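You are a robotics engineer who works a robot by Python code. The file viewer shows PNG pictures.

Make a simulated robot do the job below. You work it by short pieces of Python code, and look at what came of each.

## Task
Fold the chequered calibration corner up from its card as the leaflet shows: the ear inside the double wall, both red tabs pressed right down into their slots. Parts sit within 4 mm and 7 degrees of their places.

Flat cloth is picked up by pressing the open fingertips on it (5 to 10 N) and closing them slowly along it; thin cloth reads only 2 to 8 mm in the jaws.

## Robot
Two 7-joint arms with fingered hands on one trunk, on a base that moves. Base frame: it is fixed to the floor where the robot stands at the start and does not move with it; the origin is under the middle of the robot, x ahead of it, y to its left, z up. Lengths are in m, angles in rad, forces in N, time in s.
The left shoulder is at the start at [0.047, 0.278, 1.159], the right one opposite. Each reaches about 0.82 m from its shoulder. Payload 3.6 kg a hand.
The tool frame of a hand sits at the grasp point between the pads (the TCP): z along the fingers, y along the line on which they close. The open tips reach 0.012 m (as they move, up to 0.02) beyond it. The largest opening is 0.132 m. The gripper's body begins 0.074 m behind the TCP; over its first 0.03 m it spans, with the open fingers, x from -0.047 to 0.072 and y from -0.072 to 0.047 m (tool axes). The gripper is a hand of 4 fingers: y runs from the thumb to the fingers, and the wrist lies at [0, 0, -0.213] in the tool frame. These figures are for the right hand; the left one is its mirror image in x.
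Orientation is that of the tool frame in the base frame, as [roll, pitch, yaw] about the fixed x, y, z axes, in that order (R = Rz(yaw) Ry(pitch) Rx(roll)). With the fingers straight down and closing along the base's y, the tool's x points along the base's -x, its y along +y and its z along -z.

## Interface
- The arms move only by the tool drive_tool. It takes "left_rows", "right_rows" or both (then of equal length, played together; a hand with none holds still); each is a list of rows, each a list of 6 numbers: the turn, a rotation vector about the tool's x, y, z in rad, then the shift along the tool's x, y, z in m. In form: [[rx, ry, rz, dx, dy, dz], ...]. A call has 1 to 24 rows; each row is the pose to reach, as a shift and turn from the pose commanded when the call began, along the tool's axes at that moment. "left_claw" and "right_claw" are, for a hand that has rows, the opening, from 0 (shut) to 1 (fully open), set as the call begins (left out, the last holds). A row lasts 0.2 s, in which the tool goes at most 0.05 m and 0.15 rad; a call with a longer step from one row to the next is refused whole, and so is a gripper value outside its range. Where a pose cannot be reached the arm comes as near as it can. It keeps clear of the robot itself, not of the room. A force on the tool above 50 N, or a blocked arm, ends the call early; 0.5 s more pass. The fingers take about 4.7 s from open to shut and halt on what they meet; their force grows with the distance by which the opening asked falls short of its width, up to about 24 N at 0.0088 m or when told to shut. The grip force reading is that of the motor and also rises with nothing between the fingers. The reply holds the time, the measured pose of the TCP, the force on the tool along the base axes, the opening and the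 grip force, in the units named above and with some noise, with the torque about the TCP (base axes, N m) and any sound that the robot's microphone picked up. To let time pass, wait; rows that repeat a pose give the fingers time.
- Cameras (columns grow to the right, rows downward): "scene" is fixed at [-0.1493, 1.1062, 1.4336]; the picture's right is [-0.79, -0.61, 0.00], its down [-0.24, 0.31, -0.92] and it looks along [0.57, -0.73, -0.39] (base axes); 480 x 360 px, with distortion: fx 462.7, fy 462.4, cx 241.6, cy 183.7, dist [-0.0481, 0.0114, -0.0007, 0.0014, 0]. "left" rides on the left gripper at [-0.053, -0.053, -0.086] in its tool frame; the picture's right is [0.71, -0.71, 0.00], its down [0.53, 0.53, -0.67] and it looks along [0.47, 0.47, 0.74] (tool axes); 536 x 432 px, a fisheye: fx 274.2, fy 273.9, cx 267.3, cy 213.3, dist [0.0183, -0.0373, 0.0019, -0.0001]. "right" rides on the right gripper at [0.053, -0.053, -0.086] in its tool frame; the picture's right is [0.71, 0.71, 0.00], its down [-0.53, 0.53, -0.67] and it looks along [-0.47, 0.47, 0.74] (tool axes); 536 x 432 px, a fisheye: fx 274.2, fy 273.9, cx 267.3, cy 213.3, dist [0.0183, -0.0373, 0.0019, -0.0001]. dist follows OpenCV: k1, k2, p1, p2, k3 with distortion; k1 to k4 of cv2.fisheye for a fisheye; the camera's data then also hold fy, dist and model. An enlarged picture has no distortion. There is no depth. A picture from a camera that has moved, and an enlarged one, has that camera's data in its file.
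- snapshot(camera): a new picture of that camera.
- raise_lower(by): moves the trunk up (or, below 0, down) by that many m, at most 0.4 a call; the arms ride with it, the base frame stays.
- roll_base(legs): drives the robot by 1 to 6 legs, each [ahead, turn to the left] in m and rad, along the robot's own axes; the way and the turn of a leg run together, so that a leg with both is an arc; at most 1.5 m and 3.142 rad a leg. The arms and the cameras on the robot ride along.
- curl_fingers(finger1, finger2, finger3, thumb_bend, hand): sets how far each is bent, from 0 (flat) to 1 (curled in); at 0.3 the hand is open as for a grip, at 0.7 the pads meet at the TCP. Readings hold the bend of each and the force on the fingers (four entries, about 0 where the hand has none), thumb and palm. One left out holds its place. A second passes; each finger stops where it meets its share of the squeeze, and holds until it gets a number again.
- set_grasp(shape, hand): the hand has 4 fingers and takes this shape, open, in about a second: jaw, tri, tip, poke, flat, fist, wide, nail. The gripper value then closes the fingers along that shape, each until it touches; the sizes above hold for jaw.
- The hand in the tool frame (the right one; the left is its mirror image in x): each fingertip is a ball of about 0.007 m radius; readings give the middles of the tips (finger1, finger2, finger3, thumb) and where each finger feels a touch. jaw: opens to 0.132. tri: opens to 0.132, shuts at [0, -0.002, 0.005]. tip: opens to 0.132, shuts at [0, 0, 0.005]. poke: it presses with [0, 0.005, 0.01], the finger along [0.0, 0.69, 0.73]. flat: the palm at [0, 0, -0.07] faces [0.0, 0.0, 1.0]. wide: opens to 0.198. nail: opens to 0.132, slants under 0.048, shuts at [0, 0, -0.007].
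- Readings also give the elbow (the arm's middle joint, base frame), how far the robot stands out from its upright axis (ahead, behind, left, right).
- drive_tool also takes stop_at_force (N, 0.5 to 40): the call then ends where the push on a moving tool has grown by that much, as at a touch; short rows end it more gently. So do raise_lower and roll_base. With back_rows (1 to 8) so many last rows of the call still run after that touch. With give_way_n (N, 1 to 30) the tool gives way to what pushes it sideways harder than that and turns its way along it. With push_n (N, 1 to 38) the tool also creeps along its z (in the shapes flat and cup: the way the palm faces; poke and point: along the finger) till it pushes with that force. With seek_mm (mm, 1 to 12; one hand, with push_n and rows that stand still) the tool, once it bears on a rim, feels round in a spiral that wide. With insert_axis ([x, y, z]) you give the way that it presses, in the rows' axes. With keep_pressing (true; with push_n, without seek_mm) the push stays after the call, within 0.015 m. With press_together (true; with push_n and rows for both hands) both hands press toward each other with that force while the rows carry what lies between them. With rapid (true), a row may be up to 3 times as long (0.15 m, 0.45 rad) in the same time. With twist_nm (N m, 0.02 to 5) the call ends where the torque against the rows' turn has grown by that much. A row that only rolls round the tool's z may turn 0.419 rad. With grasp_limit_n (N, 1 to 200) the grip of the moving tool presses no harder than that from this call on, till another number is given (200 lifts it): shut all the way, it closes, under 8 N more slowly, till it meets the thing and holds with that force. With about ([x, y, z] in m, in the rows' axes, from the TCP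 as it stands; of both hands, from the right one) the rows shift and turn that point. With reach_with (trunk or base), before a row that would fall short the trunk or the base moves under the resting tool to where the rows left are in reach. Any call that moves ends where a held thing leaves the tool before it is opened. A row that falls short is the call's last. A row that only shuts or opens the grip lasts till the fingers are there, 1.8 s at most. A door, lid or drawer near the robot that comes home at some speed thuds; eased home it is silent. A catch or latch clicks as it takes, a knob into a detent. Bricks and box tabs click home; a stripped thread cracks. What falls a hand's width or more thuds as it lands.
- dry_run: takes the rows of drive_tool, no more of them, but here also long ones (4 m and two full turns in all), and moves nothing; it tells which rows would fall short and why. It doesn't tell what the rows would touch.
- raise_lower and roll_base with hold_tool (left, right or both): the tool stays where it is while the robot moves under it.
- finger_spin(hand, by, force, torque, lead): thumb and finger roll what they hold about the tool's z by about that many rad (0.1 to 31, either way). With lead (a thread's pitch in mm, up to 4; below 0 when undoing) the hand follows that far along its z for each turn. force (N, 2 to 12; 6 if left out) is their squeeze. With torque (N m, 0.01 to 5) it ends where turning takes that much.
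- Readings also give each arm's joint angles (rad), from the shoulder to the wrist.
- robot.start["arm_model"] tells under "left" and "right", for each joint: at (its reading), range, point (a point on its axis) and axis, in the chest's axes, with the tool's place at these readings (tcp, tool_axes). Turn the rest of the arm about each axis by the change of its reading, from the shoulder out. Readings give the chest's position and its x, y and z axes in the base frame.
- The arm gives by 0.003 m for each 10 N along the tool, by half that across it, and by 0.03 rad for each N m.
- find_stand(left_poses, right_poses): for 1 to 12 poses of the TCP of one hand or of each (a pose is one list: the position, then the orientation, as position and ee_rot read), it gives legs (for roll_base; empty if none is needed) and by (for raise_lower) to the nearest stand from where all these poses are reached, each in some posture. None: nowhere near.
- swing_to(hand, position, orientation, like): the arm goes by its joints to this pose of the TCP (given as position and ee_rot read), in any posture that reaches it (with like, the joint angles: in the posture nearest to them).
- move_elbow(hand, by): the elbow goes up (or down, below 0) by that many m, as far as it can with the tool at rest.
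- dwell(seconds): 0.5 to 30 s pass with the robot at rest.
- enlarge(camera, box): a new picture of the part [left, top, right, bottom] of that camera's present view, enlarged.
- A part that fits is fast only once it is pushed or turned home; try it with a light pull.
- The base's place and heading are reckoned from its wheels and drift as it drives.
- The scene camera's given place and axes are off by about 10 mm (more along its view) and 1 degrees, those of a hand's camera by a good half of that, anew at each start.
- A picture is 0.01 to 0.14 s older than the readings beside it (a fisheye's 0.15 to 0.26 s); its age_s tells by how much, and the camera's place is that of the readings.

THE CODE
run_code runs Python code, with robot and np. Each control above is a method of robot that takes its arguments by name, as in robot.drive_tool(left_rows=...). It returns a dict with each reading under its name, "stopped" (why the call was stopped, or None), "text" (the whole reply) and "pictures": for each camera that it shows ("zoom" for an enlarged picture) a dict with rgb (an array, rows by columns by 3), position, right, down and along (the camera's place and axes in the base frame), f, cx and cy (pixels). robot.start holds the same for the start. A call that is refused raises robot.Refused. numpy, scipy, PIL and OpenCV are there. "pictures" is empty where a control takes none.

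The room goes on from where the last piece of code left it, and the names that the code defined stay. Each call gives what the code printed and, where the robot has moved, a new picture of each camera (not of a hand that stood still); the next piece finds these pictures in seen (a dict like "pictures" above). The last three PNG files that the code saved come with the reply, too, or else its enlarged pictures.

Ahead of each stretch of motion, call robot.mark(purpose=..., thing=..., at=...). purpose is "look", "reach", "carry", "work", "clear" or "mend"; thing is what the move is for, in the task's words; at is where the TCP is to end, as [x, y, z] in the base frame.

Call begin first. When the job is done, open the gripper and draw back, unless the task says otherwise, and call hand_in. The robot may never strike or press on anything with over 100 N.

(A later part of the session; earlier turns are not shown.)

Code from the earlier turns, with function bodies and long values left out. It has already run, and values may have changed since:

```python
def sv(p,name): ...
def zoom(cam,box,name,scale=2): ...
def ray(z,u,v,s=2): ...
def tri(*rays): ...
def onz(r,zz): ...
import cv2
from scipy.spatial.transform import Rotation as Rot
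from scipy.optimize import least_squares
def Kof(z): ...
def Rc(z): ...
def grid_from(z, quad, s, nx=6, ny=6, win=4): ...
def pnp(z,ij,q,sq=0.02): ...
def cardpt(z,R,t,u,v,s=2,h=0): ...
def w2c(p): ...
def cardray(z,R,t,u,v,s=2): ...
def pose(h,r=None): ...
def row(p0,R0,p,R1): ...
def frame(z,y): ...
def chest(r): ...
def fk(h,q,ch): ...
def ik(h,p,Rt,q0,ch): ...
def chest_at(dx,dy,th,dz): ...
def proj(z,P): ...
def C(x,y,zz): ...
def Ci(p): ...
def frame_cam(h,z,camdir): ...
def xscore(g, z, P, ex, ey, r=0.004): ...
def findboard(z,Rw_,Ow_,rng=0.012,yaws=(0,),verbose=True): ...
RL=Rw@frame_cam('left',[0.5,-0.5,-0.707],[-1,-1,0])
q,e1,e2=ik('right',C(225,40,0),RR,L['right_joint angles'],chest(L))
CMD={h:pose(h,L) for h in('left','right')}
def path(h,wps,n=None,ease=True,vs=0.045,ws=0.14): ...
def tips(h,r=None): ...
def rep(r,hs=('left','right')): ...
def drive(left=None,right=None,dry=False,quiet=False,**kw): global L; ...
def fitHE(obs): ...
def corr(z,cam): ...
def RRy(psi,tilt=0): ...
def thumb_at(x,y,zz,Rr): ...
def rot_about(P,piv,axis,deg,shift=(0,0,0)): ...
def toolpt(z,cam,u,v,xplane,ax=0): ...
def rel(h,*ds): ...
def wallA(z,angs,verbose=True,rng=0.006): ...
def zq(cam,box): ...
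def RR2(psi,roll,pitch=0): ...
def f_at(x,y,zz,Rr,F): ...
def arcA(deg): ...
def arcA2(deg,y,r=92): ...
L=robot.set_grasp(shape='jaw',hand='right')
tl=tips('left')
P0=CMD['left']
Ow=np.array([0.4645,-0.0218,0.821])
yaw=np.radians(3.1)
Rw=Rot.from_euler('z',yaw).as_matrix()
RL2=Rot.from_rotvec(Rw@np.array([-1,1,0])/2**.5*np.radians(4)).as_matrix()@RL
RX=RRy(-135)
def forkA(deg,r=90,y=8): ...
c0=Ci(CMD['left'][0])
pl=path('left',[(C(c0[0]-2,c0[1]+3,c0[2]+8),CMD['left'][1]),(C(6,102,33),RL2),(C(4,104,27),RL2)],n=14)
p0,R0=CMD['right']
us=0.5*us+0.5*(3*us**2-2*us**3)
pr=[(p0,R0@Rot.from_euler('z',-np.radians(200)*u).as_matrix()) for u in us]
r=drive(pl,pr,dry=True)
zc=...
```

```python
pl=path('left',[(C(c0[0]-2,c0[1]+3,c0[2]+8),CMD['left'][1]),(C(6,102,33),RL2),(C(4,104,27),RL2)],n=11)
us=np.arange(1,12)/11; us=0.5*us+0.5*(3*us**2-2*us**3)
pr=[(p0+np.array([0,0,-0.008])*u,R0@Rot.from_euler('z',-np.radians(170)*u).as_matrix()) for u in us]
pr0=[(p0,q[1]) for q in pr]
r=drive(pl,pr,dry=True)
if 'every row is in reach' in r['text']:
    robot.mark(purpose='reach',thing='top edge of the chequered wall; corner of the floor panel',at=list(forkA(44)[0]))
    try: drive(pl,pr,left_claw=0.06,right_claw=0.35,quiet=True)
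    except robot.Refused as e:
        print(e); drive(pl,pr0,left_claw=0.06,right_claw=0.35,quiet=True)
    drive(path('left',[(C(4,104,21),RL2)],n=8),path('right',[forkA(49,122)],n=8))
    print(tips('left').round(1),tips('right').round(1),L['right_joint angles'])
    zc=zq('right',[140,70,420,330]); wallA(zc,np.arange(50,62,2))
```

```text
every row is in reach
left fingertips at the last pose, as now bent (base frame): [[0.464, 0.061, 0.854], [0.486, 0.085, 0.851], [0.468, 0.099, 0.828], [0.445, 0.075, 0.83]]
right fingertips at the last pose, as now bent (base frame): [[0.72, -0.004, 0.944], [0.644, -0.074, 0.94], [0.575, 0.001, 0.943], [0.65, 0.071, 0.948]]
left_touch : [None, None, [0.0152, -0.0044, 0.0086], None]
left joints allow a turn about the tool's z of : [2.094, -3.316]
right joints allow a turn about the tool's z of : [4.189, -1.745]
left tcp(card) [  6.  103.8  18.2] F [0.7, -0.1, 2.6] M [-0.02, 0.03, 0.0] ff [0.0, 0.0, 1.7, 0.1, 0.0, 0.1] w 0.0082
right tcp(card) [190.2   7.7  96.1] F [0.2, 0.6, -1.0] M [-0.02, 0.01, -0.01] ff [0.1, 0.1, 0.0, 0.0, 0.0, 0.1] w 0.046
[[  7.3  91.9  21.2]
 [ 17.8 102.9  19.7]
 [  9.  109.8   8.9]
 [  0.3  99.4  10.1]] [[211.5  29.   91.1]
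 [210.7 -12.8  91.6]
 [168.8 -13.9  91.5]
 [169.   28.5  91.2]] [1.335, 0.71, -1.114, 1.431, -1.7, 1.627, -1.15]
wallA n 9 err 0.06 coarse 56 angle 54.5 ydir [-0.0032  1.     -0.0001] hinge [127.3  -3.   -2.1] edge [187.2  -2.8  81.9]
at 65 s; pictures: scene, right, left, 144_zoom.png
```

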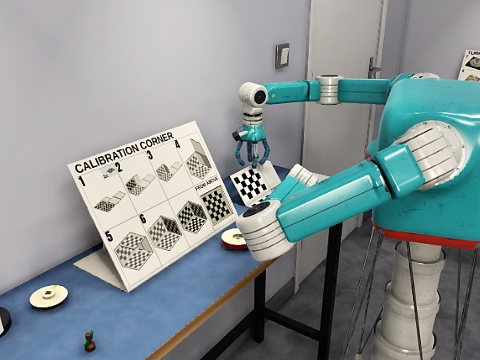

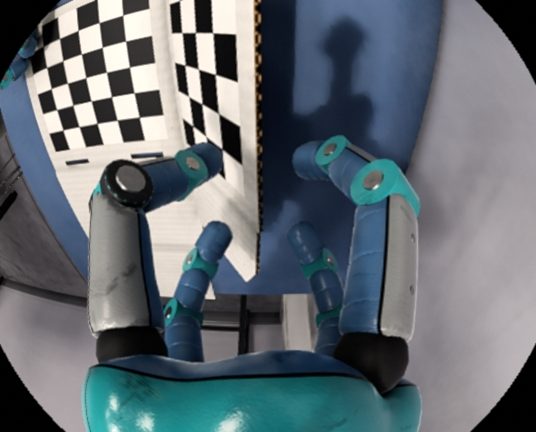

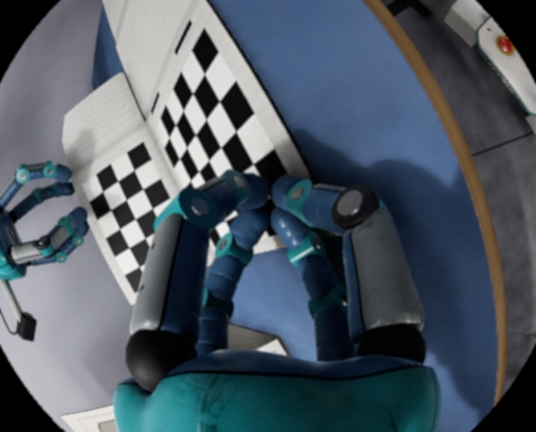

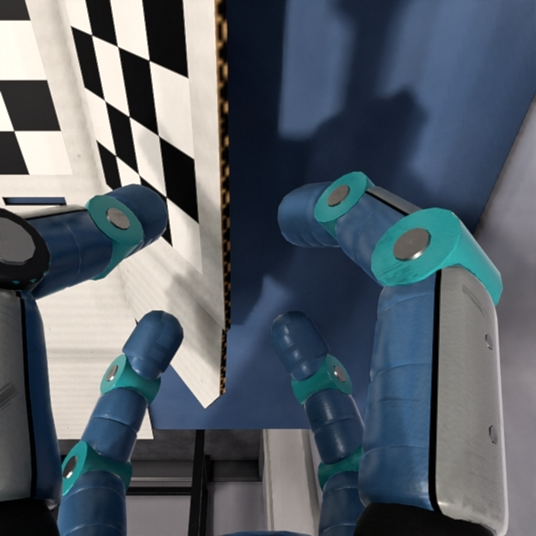

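```python
robot.mark(purpose='work',thing='floor panel of the card (hold it down)',at=list(pose('left',L)[0]))
CMD['left']=pose('left',L)
ax=[float(v) for v in CMD['left'][1].T@np.array([0,0,-1.])]
drive(left=[CMD['left']]*3,push_n=14,insert_axis=ax,keep_pressing=True,quiet=True)
def forkA(deg,r=90,y=8):
    a=np.radians(deg); return (C(130+r*np.cos(a)-21,y,-1.2+r*np.sin(a)+5),RX)
robot.mark(purpose='work',thing='chequered wall (crease it)',at=list(forkA(150)[0]))
pp=[forkA(a,r_) for a,r_ in ((48,113),(47,103),(48,95),(53,91),(60,90))]+[forkA(a,89) for a in (68,76,84,92,100,108,116,124,131,138,143,147,150)]
r=drive(right=pp,dry=True)
if 'every row is in reach' in r['text']:
    drive(right=pp); print(tips('right').round(1))
    zoom('left',[60,40,300,280],'b.png',2)
```

```text
every row is in reach
right fingertips at the last pose, as now bent (base frame): [[0.515, 0.01, 0.864], [0.517, -0.032, 0.864], [0.475, -0.035, 0.864], [0.473, 0.007, 0.864]]
left_still pressing with : 14
left_touch : [None, None, [0.0156, -0.0047, 0.01], [0.0039, -0.0138, 0.0131]]
right_touch : [[0.0297, -0.0048, 0.0119], [-0.004, 0.0301, 0.0115], None, None]
right joints allow a turn about the tool's z of : [3.665, -2.269]
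left tcp(card) [  2.5 101.5  18.2] F [-2.8, 1.2, 14.7] M [0.03, 0.03, -0.02] ff [0.0, 0.1, 9.5, 0.1, 5.7, 0.0] w 0.008
right tcp(card) [38.3  5.7 61. ] F [15.4, -3.9, 23.6] M [-0.06, -0.67, -0.2] ff [14.4, 14.4, 0.0, 0.0, 0.1, 0.0] w 0.0471
[[ 61.1  26.8  57. ]
 [ 58.9 -15.7  57.7]
 [ 16.8 -15.6  55.5]
 [ 17.5  26.8  55.5]]
at 70 s; pictures: scene, right, b.png
```

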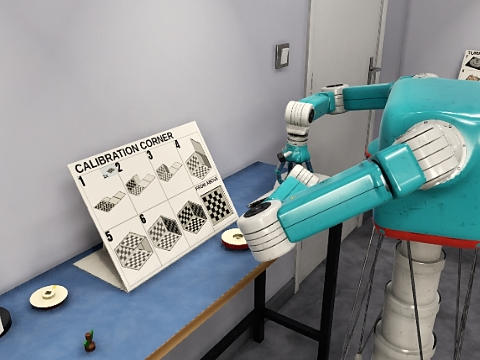

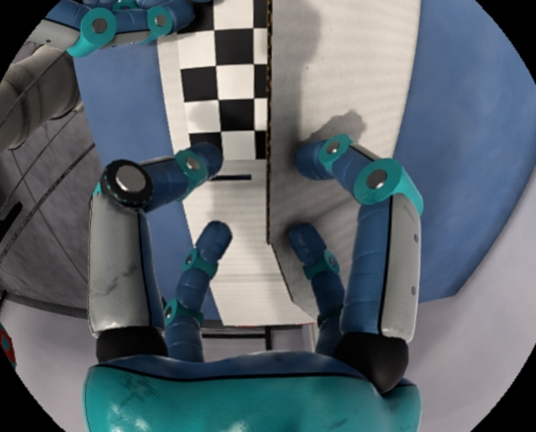

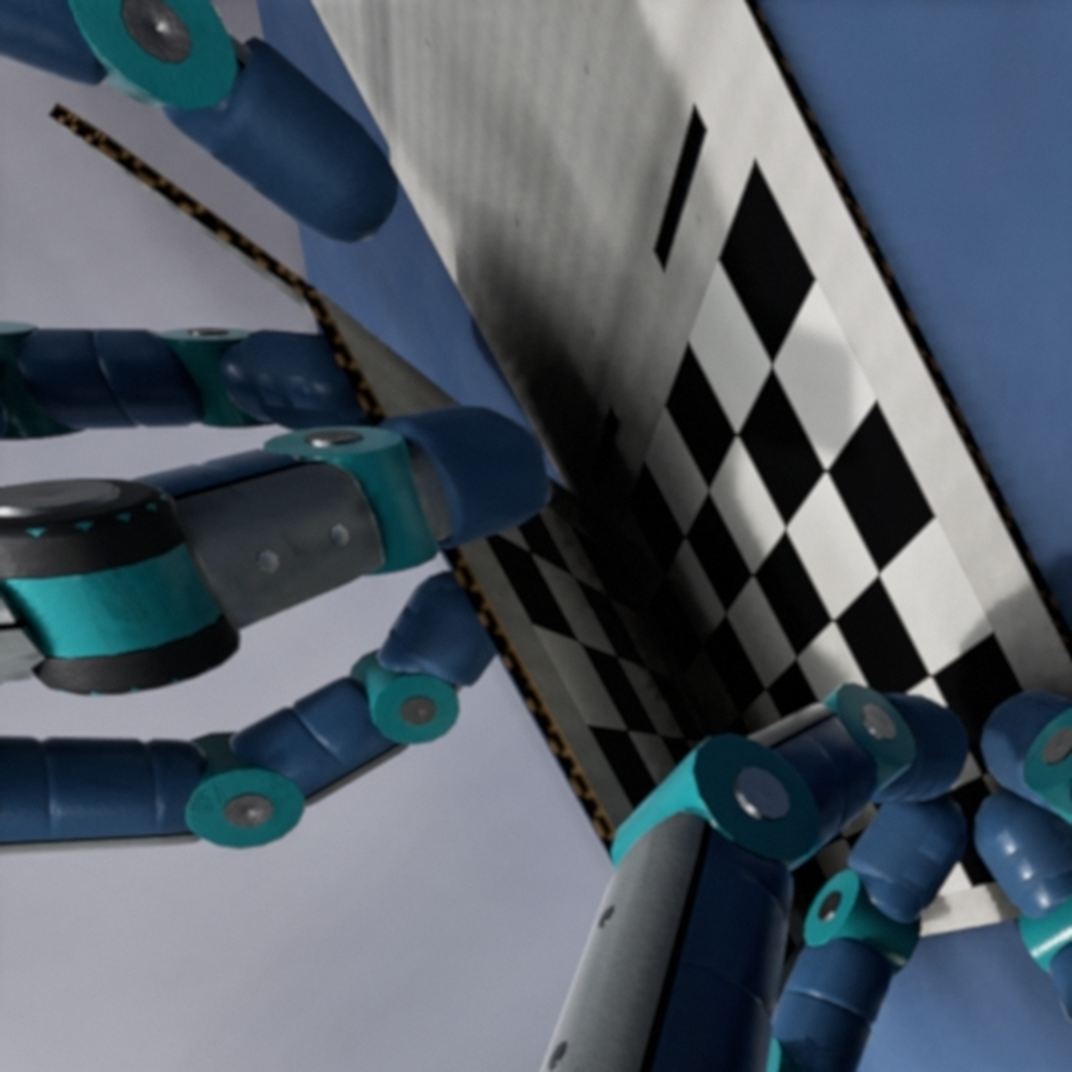

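```python
robot.mark(purpose='clear',thing='chequered wall',at=list(forkA(70)[0]))
drive(right=[forkA(a,r_) for a,r_ in ((143,90),(135,90),(126,90),(117,91),(108,91),(99,91),(90,92),(82,92),(76,92),(72,92),(70,92))]); print(tips('right').round(1))
zc=zq('left',[40,60,300,320]); wallA(zc,np.arange(70,92,2),rng=0.006)
o=findboard(zq('left',[100,0,380,260]),Rw,Ow,rng=0.008,yaws=(-0.02,0,0.02))
zc=zq('right',[20,0,260,220]); o=findboard(zc,Rw,Ow,rng=0.008,yaws=(-0.02,0,0.02))
```

```text
left_still pressing with : 14
left_touch : [None, None, [0.0151, -0.0037, 0.0098], [0.004, -0.0124, 0.0135]]
right joints allow a turn about the tool's z of : [4.014, -1.92]
left tcp(card) [  4.2 102.6  18.5] F [-1.3, 1.5, 13.9] M [0.1, 0.03, 0.01] ff [0.0, 0.0, 12.8, 0.0, 0.8, 0.1] w 0.0071
right tcp(card) [140.8   6.7  90. ] F [0.8, -0.7, -0.2] M [-0.01, -0.05, -0.01] ff [0.1, 0.0, 0.0, 0.0, 0.0, 0.1] w 0.0456
[[162.8  28.3  84.9]
 [161.8 -14.4  84.7]
 [119.5 -15.   85.4]
 [119.5  27.4  85.2]]
wallA n 12 err 0.03 coarse 74 angle 75.1 ydir [0.0125 0.9999 0.0005] hinge [127.9  -3.5  -1.3] edge [154.5  -3.9  98.5]
n 15 err 0.04 [-0.0084  0.027   2.1795] [ 0.4626 -0.023   0.8212]
n 24 err 0.05 [-0.1012 -0.0934  2.1487] [ 0.4615 -0.0251  0.8198]
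at 73 s; pictures: scene, right, 152_zoom.png, 153_zoom.png, 154_zoom.png
```

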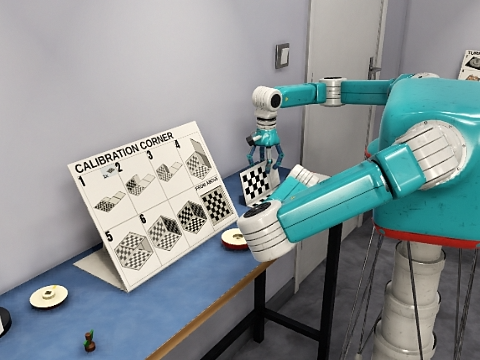

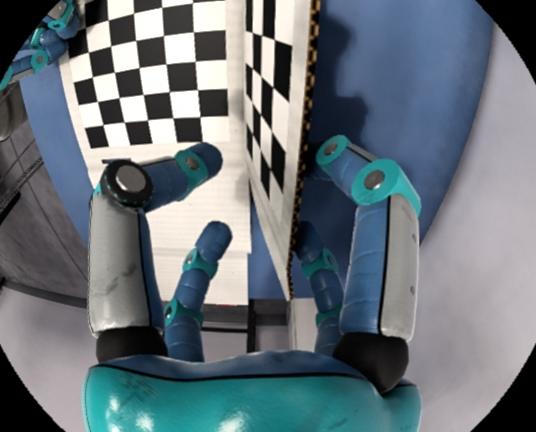

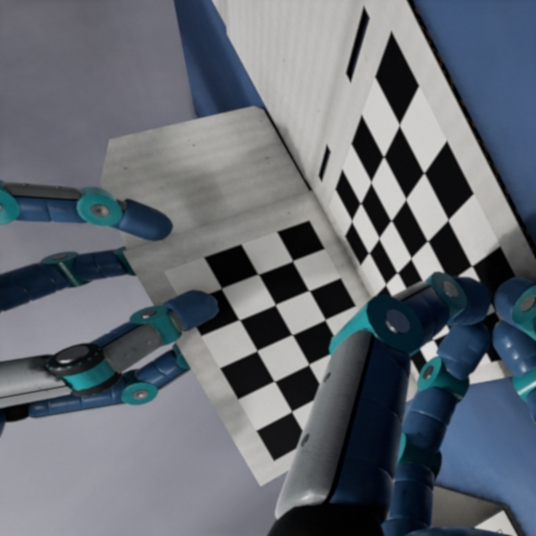

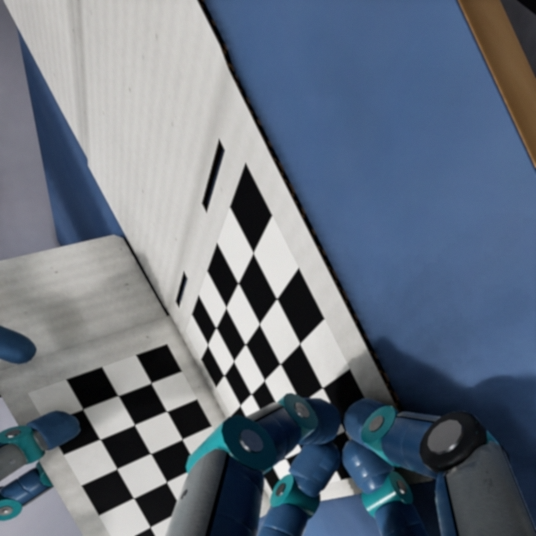

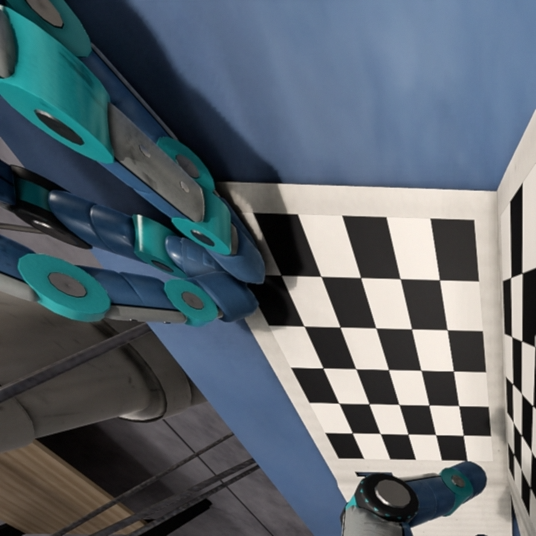

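```python
Ow=np.array([0.4622,-0.0238,0.821]); yaw=np.radians(2.17); Rw=Rot.from_euler('z',yaw).as_matrix()
PR0=robot.start['pictures']['right']; p_,R_=pose('right',robot.start); cz=corr(PR0,'right')
def rawtool(u,v,xp):
    K=np.array([[274.2,0,267.3],[0,273.9,213.3],[0,0,1]])
    n=cv2.fisheye.undistortPoints(np.array([[[u,v]]],float),K,PR0['dist'])[0,0]
    d=R_.T@Rc(cz)@np.r_[n,1]; o=R_.T@(cz['position']-p_); return ((o+d*(xp-o[0])/d[0])*1000).round(1)
for nm,a,b in(('73',(116,112),(103,177)),('30',(190,164),(129,178)),('23',(536-322,174),(536-386,193)),('11',(536-298,192),(536-349,202))):
    print(nm,rawtool(*a,0.008),rawtool(*b,0.0095))
zt=zoom('right',[200,150,340,330],'a.png',2)
zt2=zoom('left',[40,60,240,260],'b.png',2)
```

```text
73 [  8.  -69.1 -13.9] [  9.5 -59.  -40.6]
30 [  8.  -39.6 -12.8] [  9.5 -53.5 -35.9]
23 [  8.  -30.2  -9. ] [  9.5 -47.  -36.1]
11 [  8.  -19.1  -9.1] [  9.5 -36.7 -30.9]
at 73 s; pictures: a.png, b.png
```

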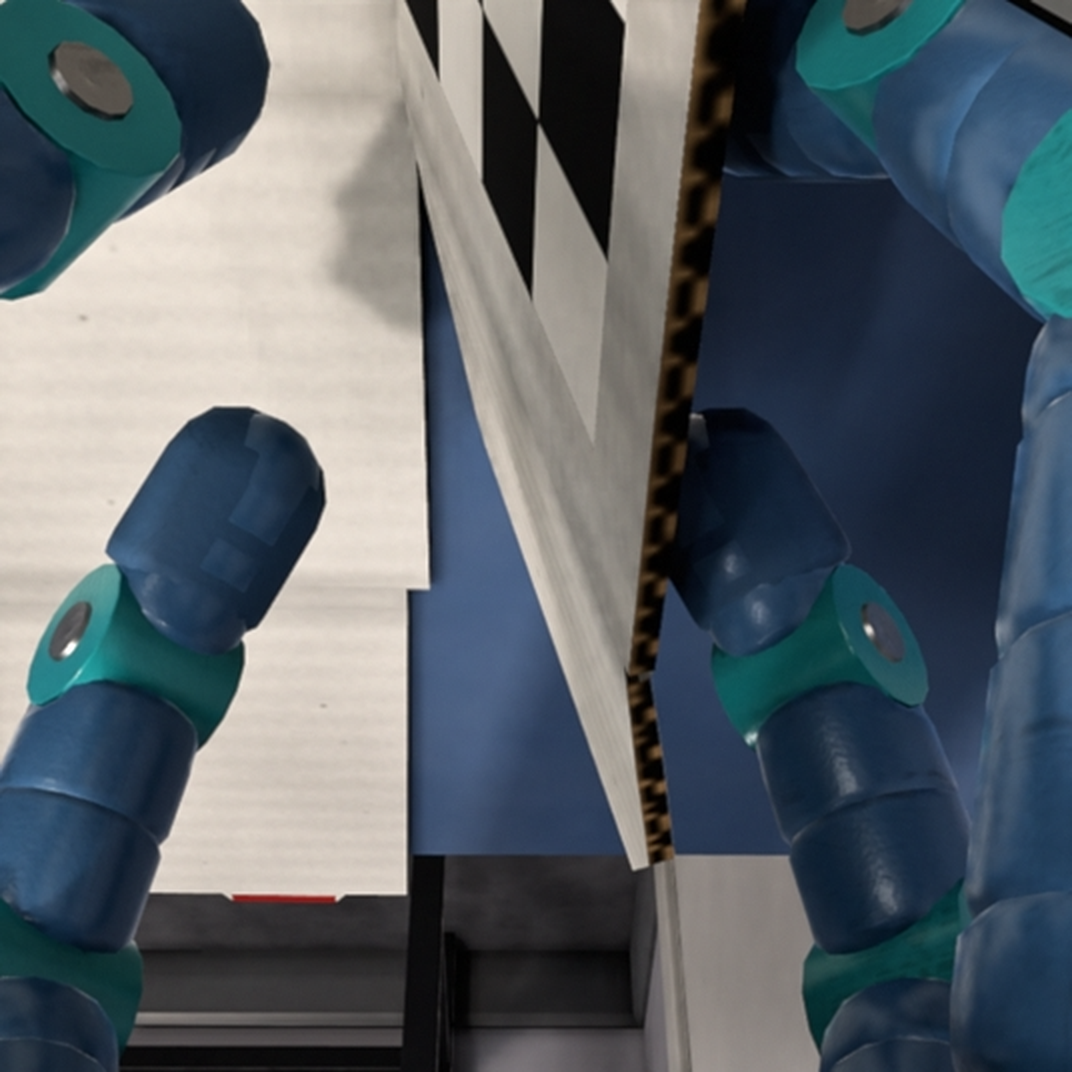

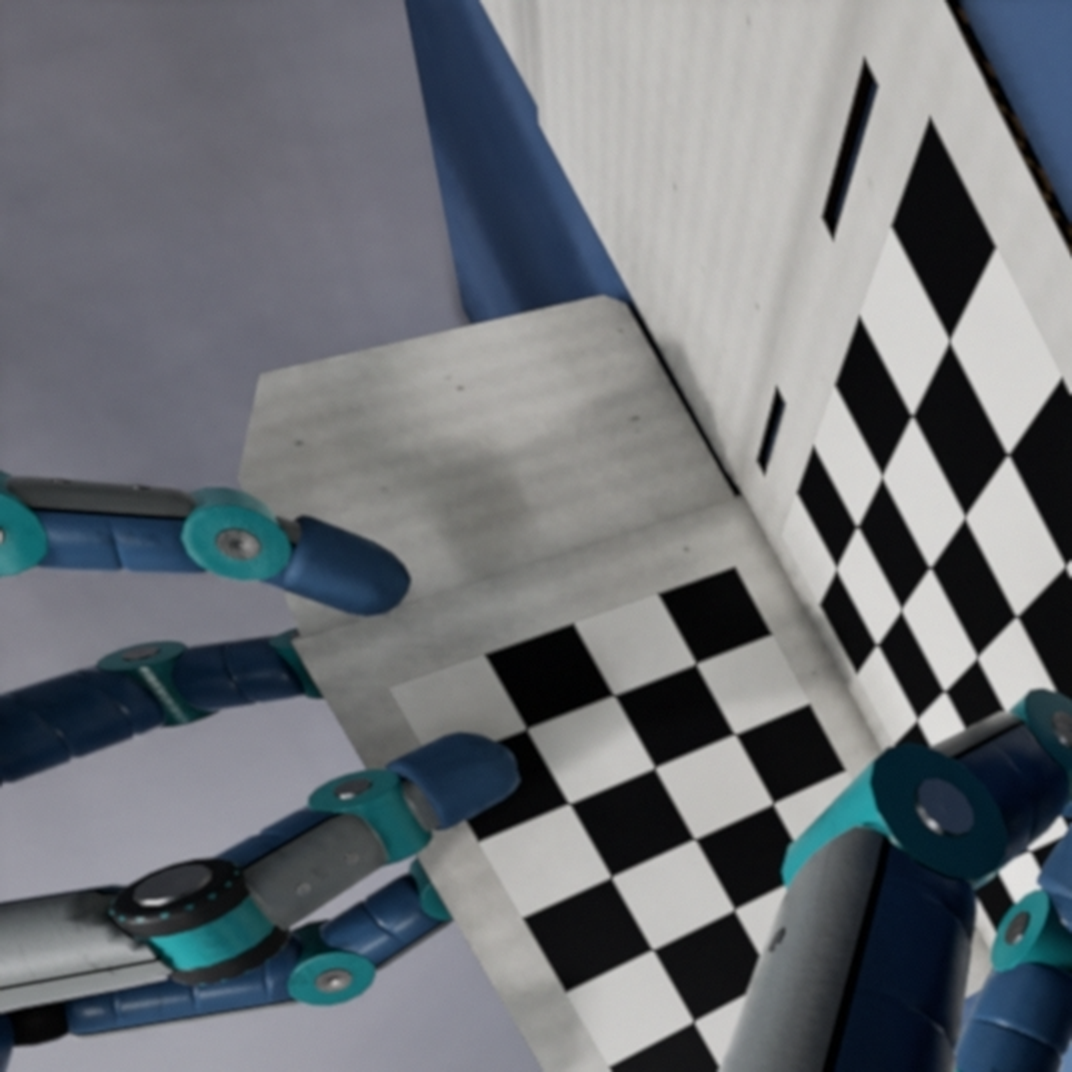

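```python
def fmodel(r):
    rs=[7,11,23,30,40,73]
    d=(np.interp(r,rs,[17,20,31,38.5,46.5,69]),np.interp(r,rs,[-10,-10,-11,-12,-13,-14])); p=(np.interp(r,rs,[35,38,48,52,55,59]),np.interp(r,rs,[-32,-32,-35,-36,-38,-40]))
    J=np.array([(r,5),d,p,(36,-78)]); 
    return np.vstack([np.linspace(J[i],J[i+1],12) for i in range(3)])
def fingerpts(P,r,h='right'):
    m=fmodel(r); s=1 if h=='right' else -1; out=[]
    for dx,dy in((s,0),(0,1),(-s,0),(0,-1)):
        T=np.c_[m[:,0]*dx,m[:,0]*dy,m[:,1]]
        out.append(Ci(P[0])+(Rw.T@P[1]@T.T).T)
    return out
EAR=np.float32([(0,3.5),(63,3.5),(67,7.5),(67,85),(42,97.3),(0,101.4)]); WA=np.float32([(0,0),(145,0),(145,103.2),(0,103.2)])
EO=np.array([131.5,-17.2,-1.2])
def axesA(th,e):
    th,e=np.radians([th,e]); u=np.array([np.cos(th),0,np.sin(th)]); o=np.array([np.sin(th),0,-np.cos(th)]); y=np.array([0,1.,0])
    return u,o,-np.cos(e)*y-np.sin(e)*o,np.cos(e)*o-np.sin(e)*y
def pdist(pts,O,a,b,poly):
    q=pts-O; n=q@np.cross(a,b)
    ins=np.array([max(0,-cv2.pointPolygonTest(poly,(float(x@a),float(x@b)),True)) for x in q])
    return (np.hypot(ins,np.maximum(np.abs(n)-1.25,0))-7).min()
def gaps(P,r,th,e,h='right'):
    u,o,d,n=axesA(th,e); F=fingerpts(P,r,h)
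    return np.array([[pdist(f,EO,d,u,EAR) for f in F],[pdist(f,EO,np.array([0,1.,0]),u,WA) for f in F]])
RE=RR2(-72,0,10); RHO=41
F3=np.array([-RHO/1000,0,0.005])
def earpose(e,th,r,h,off=12):
    u,o,d,n=axesA(th,e); return f_at(*(EO+r*d+h*u+off*n),RE,F3)
def gate(e,th=80,h=76):
    def f(x):
        g=gaps(earpose(e,th,x[0],h,x[1]),RHO,th,e); return [g[0,2],g[1,3]]
    s=least_squares(f,[40,14],diff_step=1e-3); return earpose(e,th,s.x[0],h,s.x[1]),s.x
for e in (100,110,120,130,140,145):
    P,x_=gate(e); print(e,x_,Ci(P[0]).round(1),gaps(P,RHO,80,e).round(1).tolist())
for e,th,r_ in ((0,75,58),(10,86,56),(22,91,53),(40,90,49),(60,86,44),(80,81,39)):
    P=earpose(e,th,r_,76); print(e,Ci(P[0]).round(1),gaps(P,RHO,th,e).round(1).tolist())
```

```text
100 [42.4763  9.1103] [141.2 -31.5  79.3] [[36.3, 47.2, 0.0, 17.8], [35.8, 48.6, 35.2, 0.0]]
110 [43.1964  8.25  ] [141.2 -22.8  79.3] [[32.0, 39.5, -0.0, 25.9], [31.0, 40.4, 35.2, 0.0]]
120 [45.3659  8.25  ] [141.2 -14.3  79.3] [[28.7, 31.7, -0.0, 32.1], [27.7, 32.4, 35.2, 0.0]]
130 [49.7491  8.25  ] [141.2  -4.2  79.3] [[26.8, 22.9, -0.0, 36.9], [26.3, 23.4, 35.2, 0.0]]
140 [57.7067  8.25  ] [141.2   9.   79.3] [[29.0, 13.0, -0.0, 40.0], [26.3, 13.3, 35.2, 0.0]]
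145 [63.9061  8.25  ] [141.2  17.7  79.3] [[32.9, 8.1, 0.0, 40.9], [26.3, 9.3, 35.2, -0.0]]
0 [202.  -87.9  67.3] [[82.9, 49.5, -2.8, 55.2], [114.5, 108.7, 47.8, 59.9]]
10 [178.2 -87.1  72.6] [[84.5, 50.6, 0.1, 49.8], [106.9, 105.2, 47.3, 53.7]]
22 [160.7 -83.5  72.8] [[84.2, 52.2, 1.2, 40.9], [96.3, 99.5, 44.9, 42.0]]
40 [148.5 -75.1  73. ] [[78.9, 57.0, 0.5, 26.0], [81.4, 89.9, 42.2, 26.2]]
60 [144.  -62.3  75. ] [[65.2, 61.6, -0.1, 12.3], [65.7, 77.2, 37.7, 12.0]]
80 [146.8 -48.5  77.7] [[52.5, 59.2, 0.6, 9.9], [52.7, 63.8, 32.7, 7.1]]
at 73 s; pictures: none, as the robot has not moved
```

```python
CMD['right']=(pose('right',L)[0],CMD['right'][1])
RS=RR2(-86,0,5)
def earpose2(e,th,r,h,off,Rr):
    u,o,d,n=axesA(th,e); return f_at(*(EO+r*d+h*u+off*n),Rr,F3)
c0=Ci(CMD['right'][0])
pp=path('right',[(C(c0[0]+8,c0[1]-3,c0[2]+20),CMD['right'][1]),(C(c0[0]+24,c0[1]-22,c0[2]+31),RRy(-125)),earpose2(0,75,54,108,20,RS),earpose2(0,75,57,77,19,RS)],n=13)
print([gaps(P,r_,75,0).min().round(1) for P,r_ in zip(pp,np.clip(30+np.arange(13)*2.5,0,41))])
r=drive(right=pp,dry=True)
if 'every row is in reach' in r['text']:
    robot.mark(purpose='reach',thing='the ear',at=list(pp[-1][0]))
    drive(right=pp,right_claw=0.515); print(tips('right').round(1),L['right_fingertips'],L['stands out'])
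```

```text
[np.float64(3.3), np.float64(13.3), np.float64(15.1), np.float64(12.1), np.float64(6.7), np.float64(6.8), np.float64(7.5), np.float64(5.2), np.float64(5.8), np.float64(10.3), np.float64(15.7), np.float64(9.4), np.float64(2.0)]
every row is in reach
right fingertips at the last pose, as now bent (base frame): [[0.704, -0.093, 0.884], [0.674, -0.122, 0.886], [0.645, -0.091, 0.889], [0.675, -0.062, 0.886]]
left_still pressing with : 14
left_touch : [None, None, [0.0144, -0.0043, 0.0085], [0.0037, -0.0121, 0.0129]]
right joints allow a turn about the tool's z of : [3.491, -2.443]
left tcp(card) [  5.  104.3  18.3] F [0.1, -0.2, 13.7] M [0.04, -0.01, -0.02] ff [0.1, 0.0, 13.6, 0.0, 0.4, 0.1] w 0.0085
right tcp(card) [211.1 -76.7  69.1] F [0.5, 0.0, -0.2] M [-0.01, -0.01, 0.0] ff [0.0, 0.1, 0.1, 0.1, 0.1, 0.0] w 0.0675
[[ 251.7  -79.4   60.6]
 [ 208.1 -117.6   63.7]
 [ 170.7  -74.7   67.3]
 [ 214.3  -35.5   63.4]] [[0.0412, -0.0001, 0.0051], [0.0002, 0.0409, 0.0055], [-0.0402, 0.0007, 0.0052], [0.0008, -0.0414, 0.0055]] [0.627, 0.259, 0.45, 0.514]
at 76 s; pictures: scene, right
```

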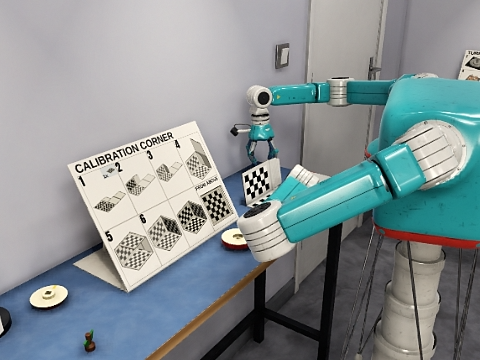

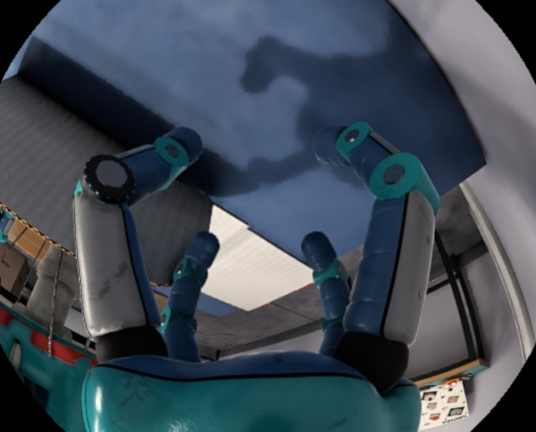

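```python
CMD['right']=(pose('right',L)[0],CMD['right'][1])
wp=[earpose2(3,78,58,76,13,RR2(-83,0,6)),earpose2(10,86,56,76,12,RR2(-77,0,8)),earpose(22,91,53,76,11),earpose(31,91,51,76,11),earpose(40,90,49,76,11.5),earpose(50,88,46.5,76),earpose(60,86,44,76)]
pp=path('right',wp,n=11)
robot.mark(purpose='work',thing='the ear (fold it in)',at=list(gate(135)[0][0]))
drive(right=pp); print(tips('right').round(1))
zc=zq('left',[40,60,300,320]); wallA(zc,np.arange(76,100,2),rng=0.006)
```

```text
left_still pressing with : 14
left_touch : [None, None, [0.0163, -0.0044, 0.0096], None]
right_touch : [None, None, [-0.0471, 0.0039, 0.0085], None]
right joints allow a turn about the tool's z of : [2.967, -2.793]
left tcp(card) [  4.8 104.1  18.7] F [0.1, 0.2, 15.1] M [0.09, 0.0, -0.02] ff [0.0, 0.0, 14.9, 0.0, 0.0, 0.1] w 0.0084
right tcp(card) [143.2 -60.6  76.7] F [0.4, 0.3, 1.0] M [-0.02, 0.03, -0.05] ff [0.1, 0.1, 1.0, 0.0, 0.0, 0.1] w 0.0682
[[181.  -73.1  65.1]
 [130.  -99.5  73.2]
 [104.  -48.4  78.1]
 [155.6 -21.4  69.2]]
few 3 98.0
at 79 s; pictures: scene, right, 162_zoom.png
```

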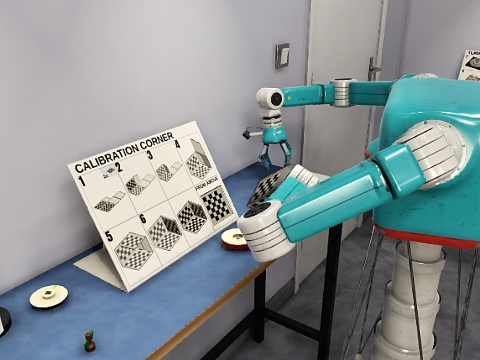

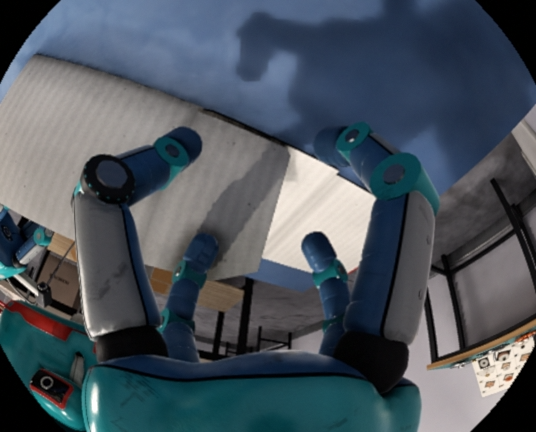

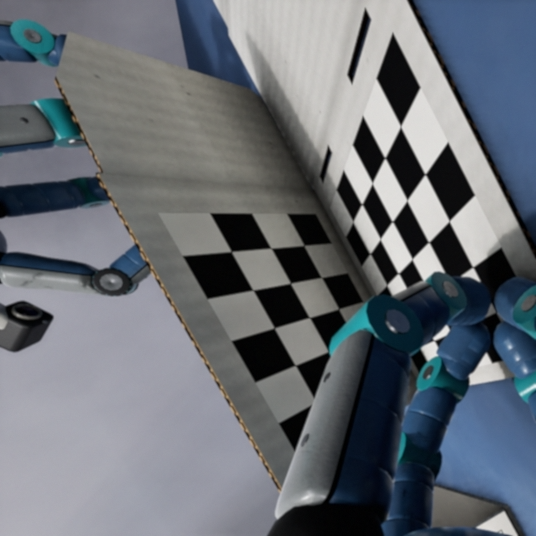

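```python
wallA(zc,np.arange(100,124,2),rng=0.006)
def earcorners(th,e):
    u,o,d,n=axesA(th,e); return np.array([C(*(EO+r*d+h*u)) for r,h in EAR])
def fitear(z,obs,x0,s=1):
    f=lambda x: np.concatenate([proj(z,earcorners(*x)[k])[0]*s-uv for k,uv in obs.items()])
    r=least_squares(f,x0); print('A, ear',r.x.round(1),'res',r.fun.round(1)); return r.x
fitear(zc,{3:(67,35),4:(57,80),5:(103,176),2:(256,88)},[115,5])
o=findboard(zq('left',[100,0,380,260]),Rw,Ow,rng=0.008,yaws=(-0.02,0,0.02))
```

```text
wallA n 11 err 0.12 coarse 116 angle 116.5 ydir [0.0005 1.     0.0001] hinge [130.4  -0.3  -1.6] edge [84.3 -0.3 90.7]
A, ear [115.1  -0.2] res [ 0.6 -1.8  0.5 -0.1 -2.2  1.1 -5.1 -0.1]
n 15 err 0.06 [ 0.0855 -0.0291  2.0893] [ 0.4626 -0.0237  0.8218]
at 79 s; pictures: 164_zoom.png
```

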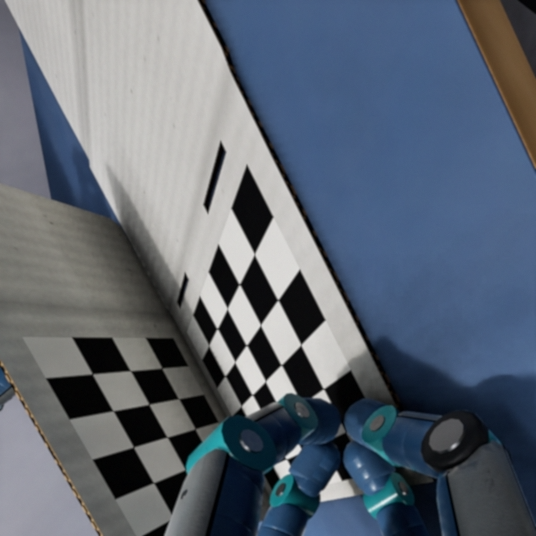

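```python
RHO=25; F3=np.array([-0.025,0,0.005])
def forkE(e,th,al,tilt,r,h,inn):
    u,o,d,n=axesA(th,e)
    a=np.radians(al); f3=-np.cos(a)*n-np.sin(a)*d     # from the hand's axis toward finger3
    zt=-u; xt=-f3; M=np.array([xt,np.cross(zt,xt),zt]).T
    M=Rot.from_rotvec(np.cross(u,-f3)*np.radians(tilt)).as_matrix()@M
    return f_at(*(EO+r*d+h*u-inn*n),Rw@M,F3)
def forkS(e,th=80):
    tilt=np.interp(e,[20,125],[0,27]); h=np.interp(e,[20,125],[83,89]); r=np.interp(e,[0,140],[23,27])
    f=lambda x: (lambda g:[g[0,1],g[0,2]])(gaps(forkE(e,th,x[0],tilt,r,h,x[1]),RHO,th,e))
    s=least_squares(f,[12,9],diff_step=1e-3); return forkE(e,th,s.x[0]+2,tilt,r,h,s.x[1]),s.x
for e in (0,30,60,90,110,130,140,145):
    P,x_=forkS(e); q,e1,e2=ik('right',*P,L['right_joint angles'] if e==0 else q,chest(L))
    print(e,x_.round(1),Ci(P[0]).round(1),gaps(P,RHO,80,e).round(1).tolist(),q.round(2),round(e1,4))
for h in (112,83): P=forkE(0,75,0,-6,24,h,12.5); print(Ci(P[0]),gaps(P,RHO,75,0).round(1),Ci(P[0]+P[1]@[0.072,-0.072,-0.12]))
```

```text
0 [15.4  8.3] [162.1 -47.7  82.8] [[31.2, -1.2, 0.0, 14.8], [46.9, 47.8, 17.0, 15.8]] [ 1.21  0.84 -1.05  1.51 -1.58  1.7  -0.11] 0.0
30 [15.9  8.2] [144.5 -52.4  85.3] [[31.0, -1.2, -0.0, 14.9], [48.2, 48.4, 17.3, 16.6]] [ 1.18  0.88 -1.03  1.59 -1.53  1.68  0.45] 0.0
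60 [16.5  8.2] [126.3 -47.4  86.8] [[30.2, -1.1, -0.0, 14.8], [48.3, 48.7, 17.8, 17.5]] [ 1.11  0.96 -0.97  1.71 -1.48  1.56  1.01] 0.0
90 [15.   8.3] [113.6 -33.2  87.3] [[29.0, -1.1, 0.0, 13.5], [46.4, 48.6, 16.6, 16.0]] [ 1.03  1.02 -0.92  1.9  -1.59  1.41  1.61] 0.0
110 [13.5  8.2] [110.2 -20.8  86.7] [[27.8, -1.0, -0.0, 12.3], [44.6, 47.2, 13.0, 14.4]] [ 0.99  1.01 -0.9   2.02 -1.77  1.36  2.05] 0.0
130 [12.   8.3] [111.3  -8.1  85.7] [[26.6, -1.0, 0.0, 11.1], [43.0, 39.6, 6.9, 12.8]] [ 1.    0.94 -0.91  2.09 -1.98  1.45  2.49] 0.0
140 [12.   8.3] [113.2  -1.9  85.4] [[26.6, -1.0, 0.0, 11.1], [42.8, 33.7, 2.7, 12.8]] [ 1.03  0.88 -0.94  2.08 -2.04  1.54  2.69] 0.0
145 [12.   8.3] [114.6   0.9  85.1] [[26.6, -1.0, 0.0, 11.1], [42.0, 30.2, 0.4, 12.8]] [ 1.05  0.85 -0.95  2.06 -2.06  1.59  2.79] 0.0
[173.888  -41.2    111.2465] [[33.3 14.7 10.1 10.3]
 [38.5 44.5 20.9  8.9]] [263.7737  30.8    218.5058]
[166.3823 -41.2     83.2347] [[29.   3.4  4.2  4.1]
 [36.2 43.2 19.5  2.2]] [256.268  30.8   190.494]
at 79 s; pictures: none, as the robot has not moved
```

```python
CMD['right']=(pose('right',L)[0],CMD['right'][1])
Pin=forkE(0,76,0,-3,23,83,12.5); Pup=forkE(0,76,0,-3,23,113,12.5)
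F41=np.array([-0.041,0,0.005])
wp=[f_at(130,-46,86,RR2(-76,0,10),F41),f_at(156,-45,90,RR2(-82,0,7),np.array([-0.034,0,0.005])),f_at(170,-43,100,RR2(-88,0,6),np.array([-0.028,0,0.005])),f_at(168,-42,113,RR2(-90,0,8),F3),Pup,Pin]
pp=path('right',wp,n=15)
r=drive(right=pp,dry=True)
if 'every row is in reach' in r['text']:
    robot.mark(purpose='mend',thing='the ear (take it between the fingers)',at=list(pp[-1][0]))
    drive(right=pp,right_claw=0.273); print(tips('right').round(1),L['right_fingertips'])
    zc=zq('left',[40,60,300,320]); wallA(zc,np.arange(70,90,2),rng=0.006)
```

```text
every row is in reach
right fingertips at the last pose, as now bent (base frame): [[0.668, -0.057, 0.89], [0.629, -0.099, 0.898], [0.587, -0.06, 0.906], [0.626, -0.018, 0.898]]
left_still pressing with : 14
left_touch : [None, None, [0.0158, -0.0041, 0.0084], None]
right joints allow a turn about the tool's z of : [3.316, -2.443]
left tcp(card) [  4.9 106.3  18.1] F [-1.3, -0.1, 14.6] M [0.09, -0.02, 0.04] ff [0.1, 0.1, 14.5, 0.1, 0.0, 0.0] w 0.0085
right tcp(card) [165.2 -42.8  82.1] F [-1.0, 0.4, 0.0] M [0.02, -0.01, -0.02] ff [0.0, 0.0, 0.1, 0.1, 0.0, 0.0] w 0.0358
[[187.9 -42.9  72.4]
 [163.6 -67.7  75.8]
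 [141.5 -42.4  80.9]
 [164.1 -18.7  77.2]] [[0.0241, 0.0001, 0.0053], [-0.0003, 0.0249, 0.0064], [-0.0231, -0.0003, 0.0056], [-0.0002, -0.0241, 0.0051]]
wallA n 12 err 0.03 coarse 74 angle 76.7 ydir [0.0011 1.     0.0012] hinge [130.3  -0.4  -0.5] edge [154.1  -0.5  99.9]
at 82 s; pictures: scene, right, 167_zoom.png
```

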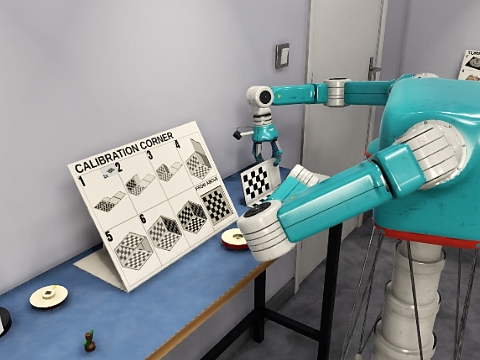

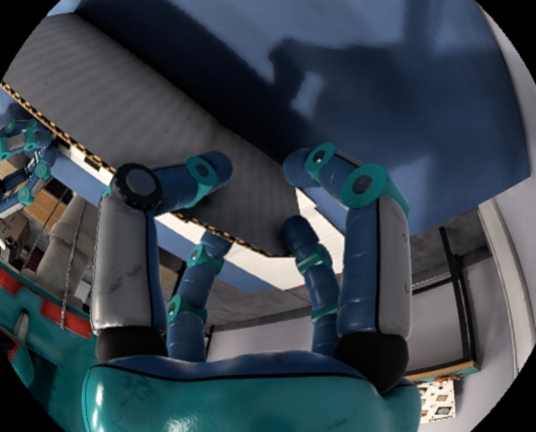

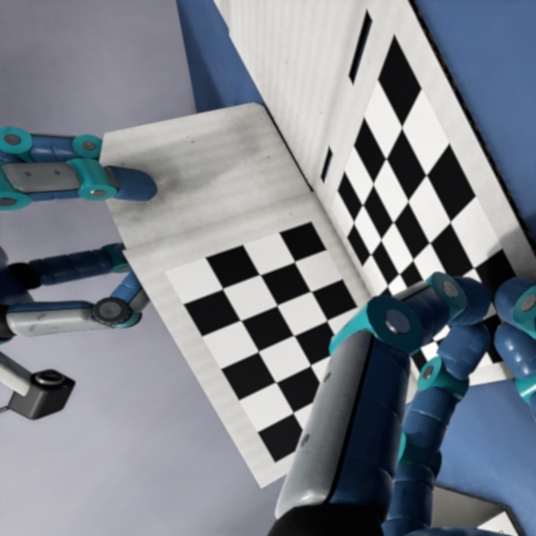

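```python
RHO=24; F3=np.array([-0.0235,0,0.0055])
es=[0,5,12,19,26,33,40,47,54,61,68,75,82,88,92]
pp=[path('right',[forkS(0,77)[0]],n=3,ease=False)[k] for k in (0,1)]+[forkS(e,np.interp(e,[0,30],[77,80]))[0] for e in es]
r=drive(right=pp,dry=True)
if 'every row is in reach' in r['text']:
    robot.mark(purpose='work',thing='the ear (fold it in)',at=list(pp[-1][0]))
    drive(right=pp); print(tips('right').round(1),L['right_fingertips'])
    zc=zq('left',[40,60,300,320]); wallA(zc,np.arange(70,94,2),rng=0.006)
```

```text
every row is in reach
right fingertips at the last pose, as now bent (base frame): [[0.57, -0.072, 0.897], [0.553, -0.043, 0.907], [0.584, -0.028, 0.91], [0.601, -0.057, 0.899]]
left_still pressing with : 14
left_touch : [None, None, [0.0155, -0.004, 0.0087], None]
right_touch : [None, [-0.0044, 0.0304, 0.0056], [-0.0193, -0.0022, 0.0028], None]
right joints allow a turn about the tool's z of : [1.396, -4.538]
left tcp(card) [  5.1 106.6  17.8] F [-1.6, 0.0, 14.1] M [0.11, -0.05, 0.01] ff [0.0, 0.0, 13.8, 0.0, 0.1, 0.0] w 0.0086
right tcp(card) [114.1 -33.5  87.1] F [0.6, -0.3, -0.7] M [-0.01, 0.03, 0.03] ff [0.0, 1.6, 1.3, 0.0, 0.0, 0.0] w 0.0361
[[105.6 -53.7  75.6]
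 [ 91.  -24.7  86. ]
 [121.7 -11.   87.9]
 [136.5 -39.   78.4]] [[0.0241, 0.0001, 0.0053], [0.0, 0.0242, 0.0053], [-0.0231, -0.0003, 0.0056], [-0.0002, -0.0241, 0.0051]]
wallA n 12 err 0.04 coarse 82 angle 80.2 ydir [-0.001   1.      0.0012] hinge [130.5  -0.   -0.6] edge [148.2  -0.1 101.1]
at 86 s; pictures: scene, right, 171_zoom.png
```

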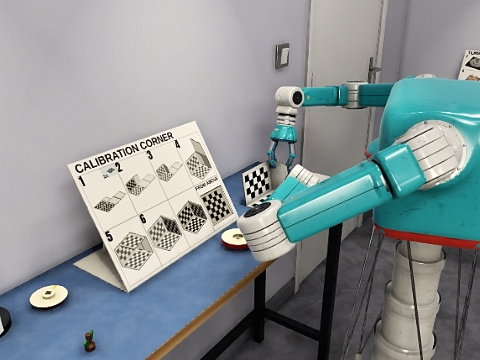

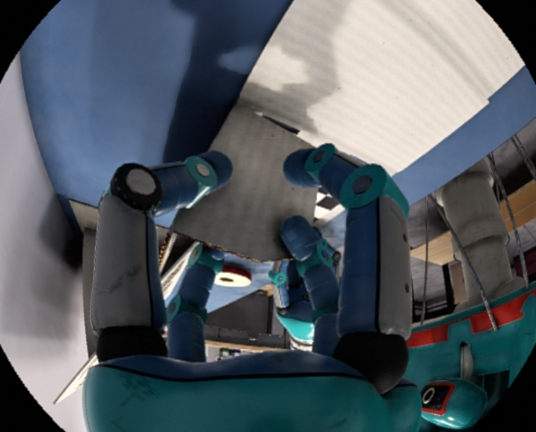

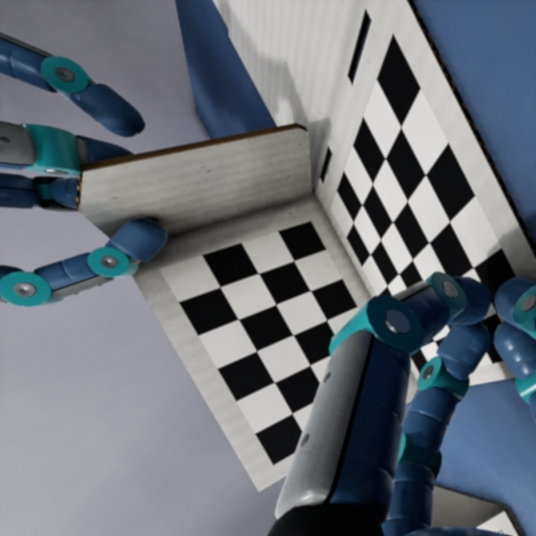

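```python
fitear(zc,{3:(83,169),4:(78,207),2:(298,127),1:(307,131)},[80,90])
pp=[forkS(e)[0] for e in (96,102,109,116,123,130,136,141,144)]
r=drive(right=pp,dry=True)
if 'every row is in reach' in r['text']:
    robot.mark(purpose='work',thing='the ear (crease it)',at=list(pp[-1][0]))
    drive(right=pp); print(tips('right').round(1),L['right_joint angles'])
    zc=zq('left',[40,60,300,320]); wallA(zc,np.arange(70,94,2),rng=0.006)
```

```text
A, ear [80.3 91.5] res [-0.   0.2  3.1  1.3  0.5 -1.3  0.6 -1.7]
every row is in reach
right fingertips at the last pose, as now bent (base frame): [[0.558, -0.029, 0.894], [0.568, 0.002, 0.903], [0.6, -0.01, 0.909], [0.589, -0.042, 0.9]]
left_still pressing with : 14
left_touch : [None, None, [0.015, -0.0037, 0.0098], None]
right_touch : [None, [-0.0035, 0.0295, 0.0093], [-0.0219, -0.0019, 0.0026], None]
right joints allow a turn about the tool's z of : [0.524, -5.934]
left tcp(card) [  6.3 105.4  18.4] F [-1.9, 0.4, 14.0] M [0.1, -0.01, -0.01] ff [0.0, 0.1, 13.8, 0.0, 0.0, 0.0] w 0.0083
right tcp(card) [116.4  -2.3  85.4] F [-0.2, -1.6, 1.8] M [0.03, -0.01, 0.04] ff [0.0, 2.0, 4.2, 0.0, 0.0, 0.1] w 0.0364
[[ 96.4  -9.8  73. ]
 [108.2  20.9  82.1]
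 [141.    8.1  87.9]
 [127.4 -23.4  78.9]] [1.052, 0.878, -0.96, 2.073, -2.046, 1.541, 2.744]
wallA n 9 err 0.04 coarse 74 angle 77.5 ydir [-0.012   0.9999  0.0019] hinge [132.1   0.4  -0.9] edge [154.3   0.4  99.9]
at 88 s; pictures: scene, right, 175_zoom.png
```

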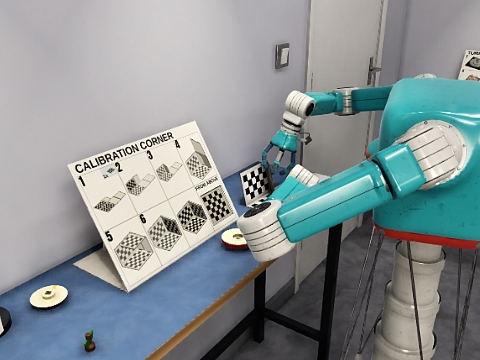

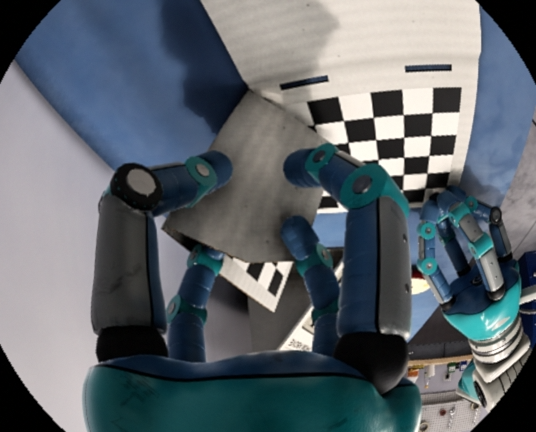

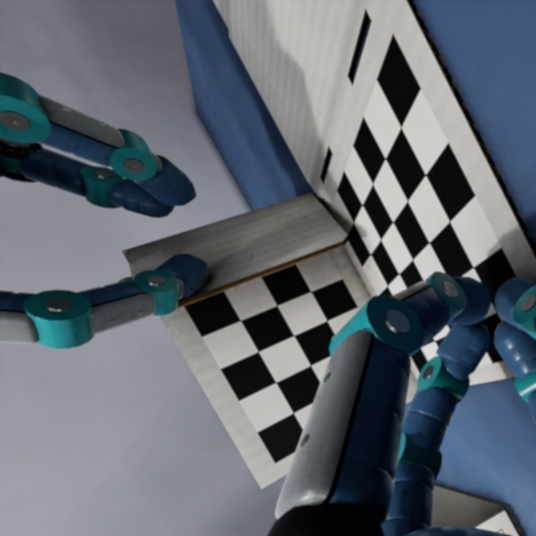

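```python
fitear(zc,{3:(181,303),2:(341,243),5:(124,251)},[78,140])
L=robot.dwell(seconds=1.5); print(L['right_finger forces'])
pp=[forkS(e,np.interp(e,[75,140],[77,80]))[0] for e in (141,136,129,122,115,108,101,94,87,81,75)]+[forkE(72,77,9,10,25,86,10.5),forkE(72,77,3,8,25,88,12)]
robot.mark(purpose='clear',thing='the ear',at=list(pp[-1][0]))
drive(right=pp); print(tips('right').round(1),L['right_joint angles'])
zc=zq('left',[40,60,300,320]); wallA(zc,np.arange(70,94,2),rng=0.006)
```

```text
A, ear [ 77.6 139.8] res [-5.6  3.6  3.3  0.4  0.3 -3.4]
[0.1, 3.0, 6.3, 0.0, 0.0, 0.0]
Traceback (most recent call last):
  File "code60", line 6, in <module>
    drive(right=pp); print(tips('right').round(1),L['right_joint angles'])
    ~~~~~^^^^^^^^^^
  File "code16", line 30, in drive
    r=robot.drive_tool(**a,**kw); L=r; LOG.append({k:v for k,v in r.items() if k!='pictures'})
Refused: row 12 steps farther than a row can; nothing moved
at 90 s; pictures: scene
```

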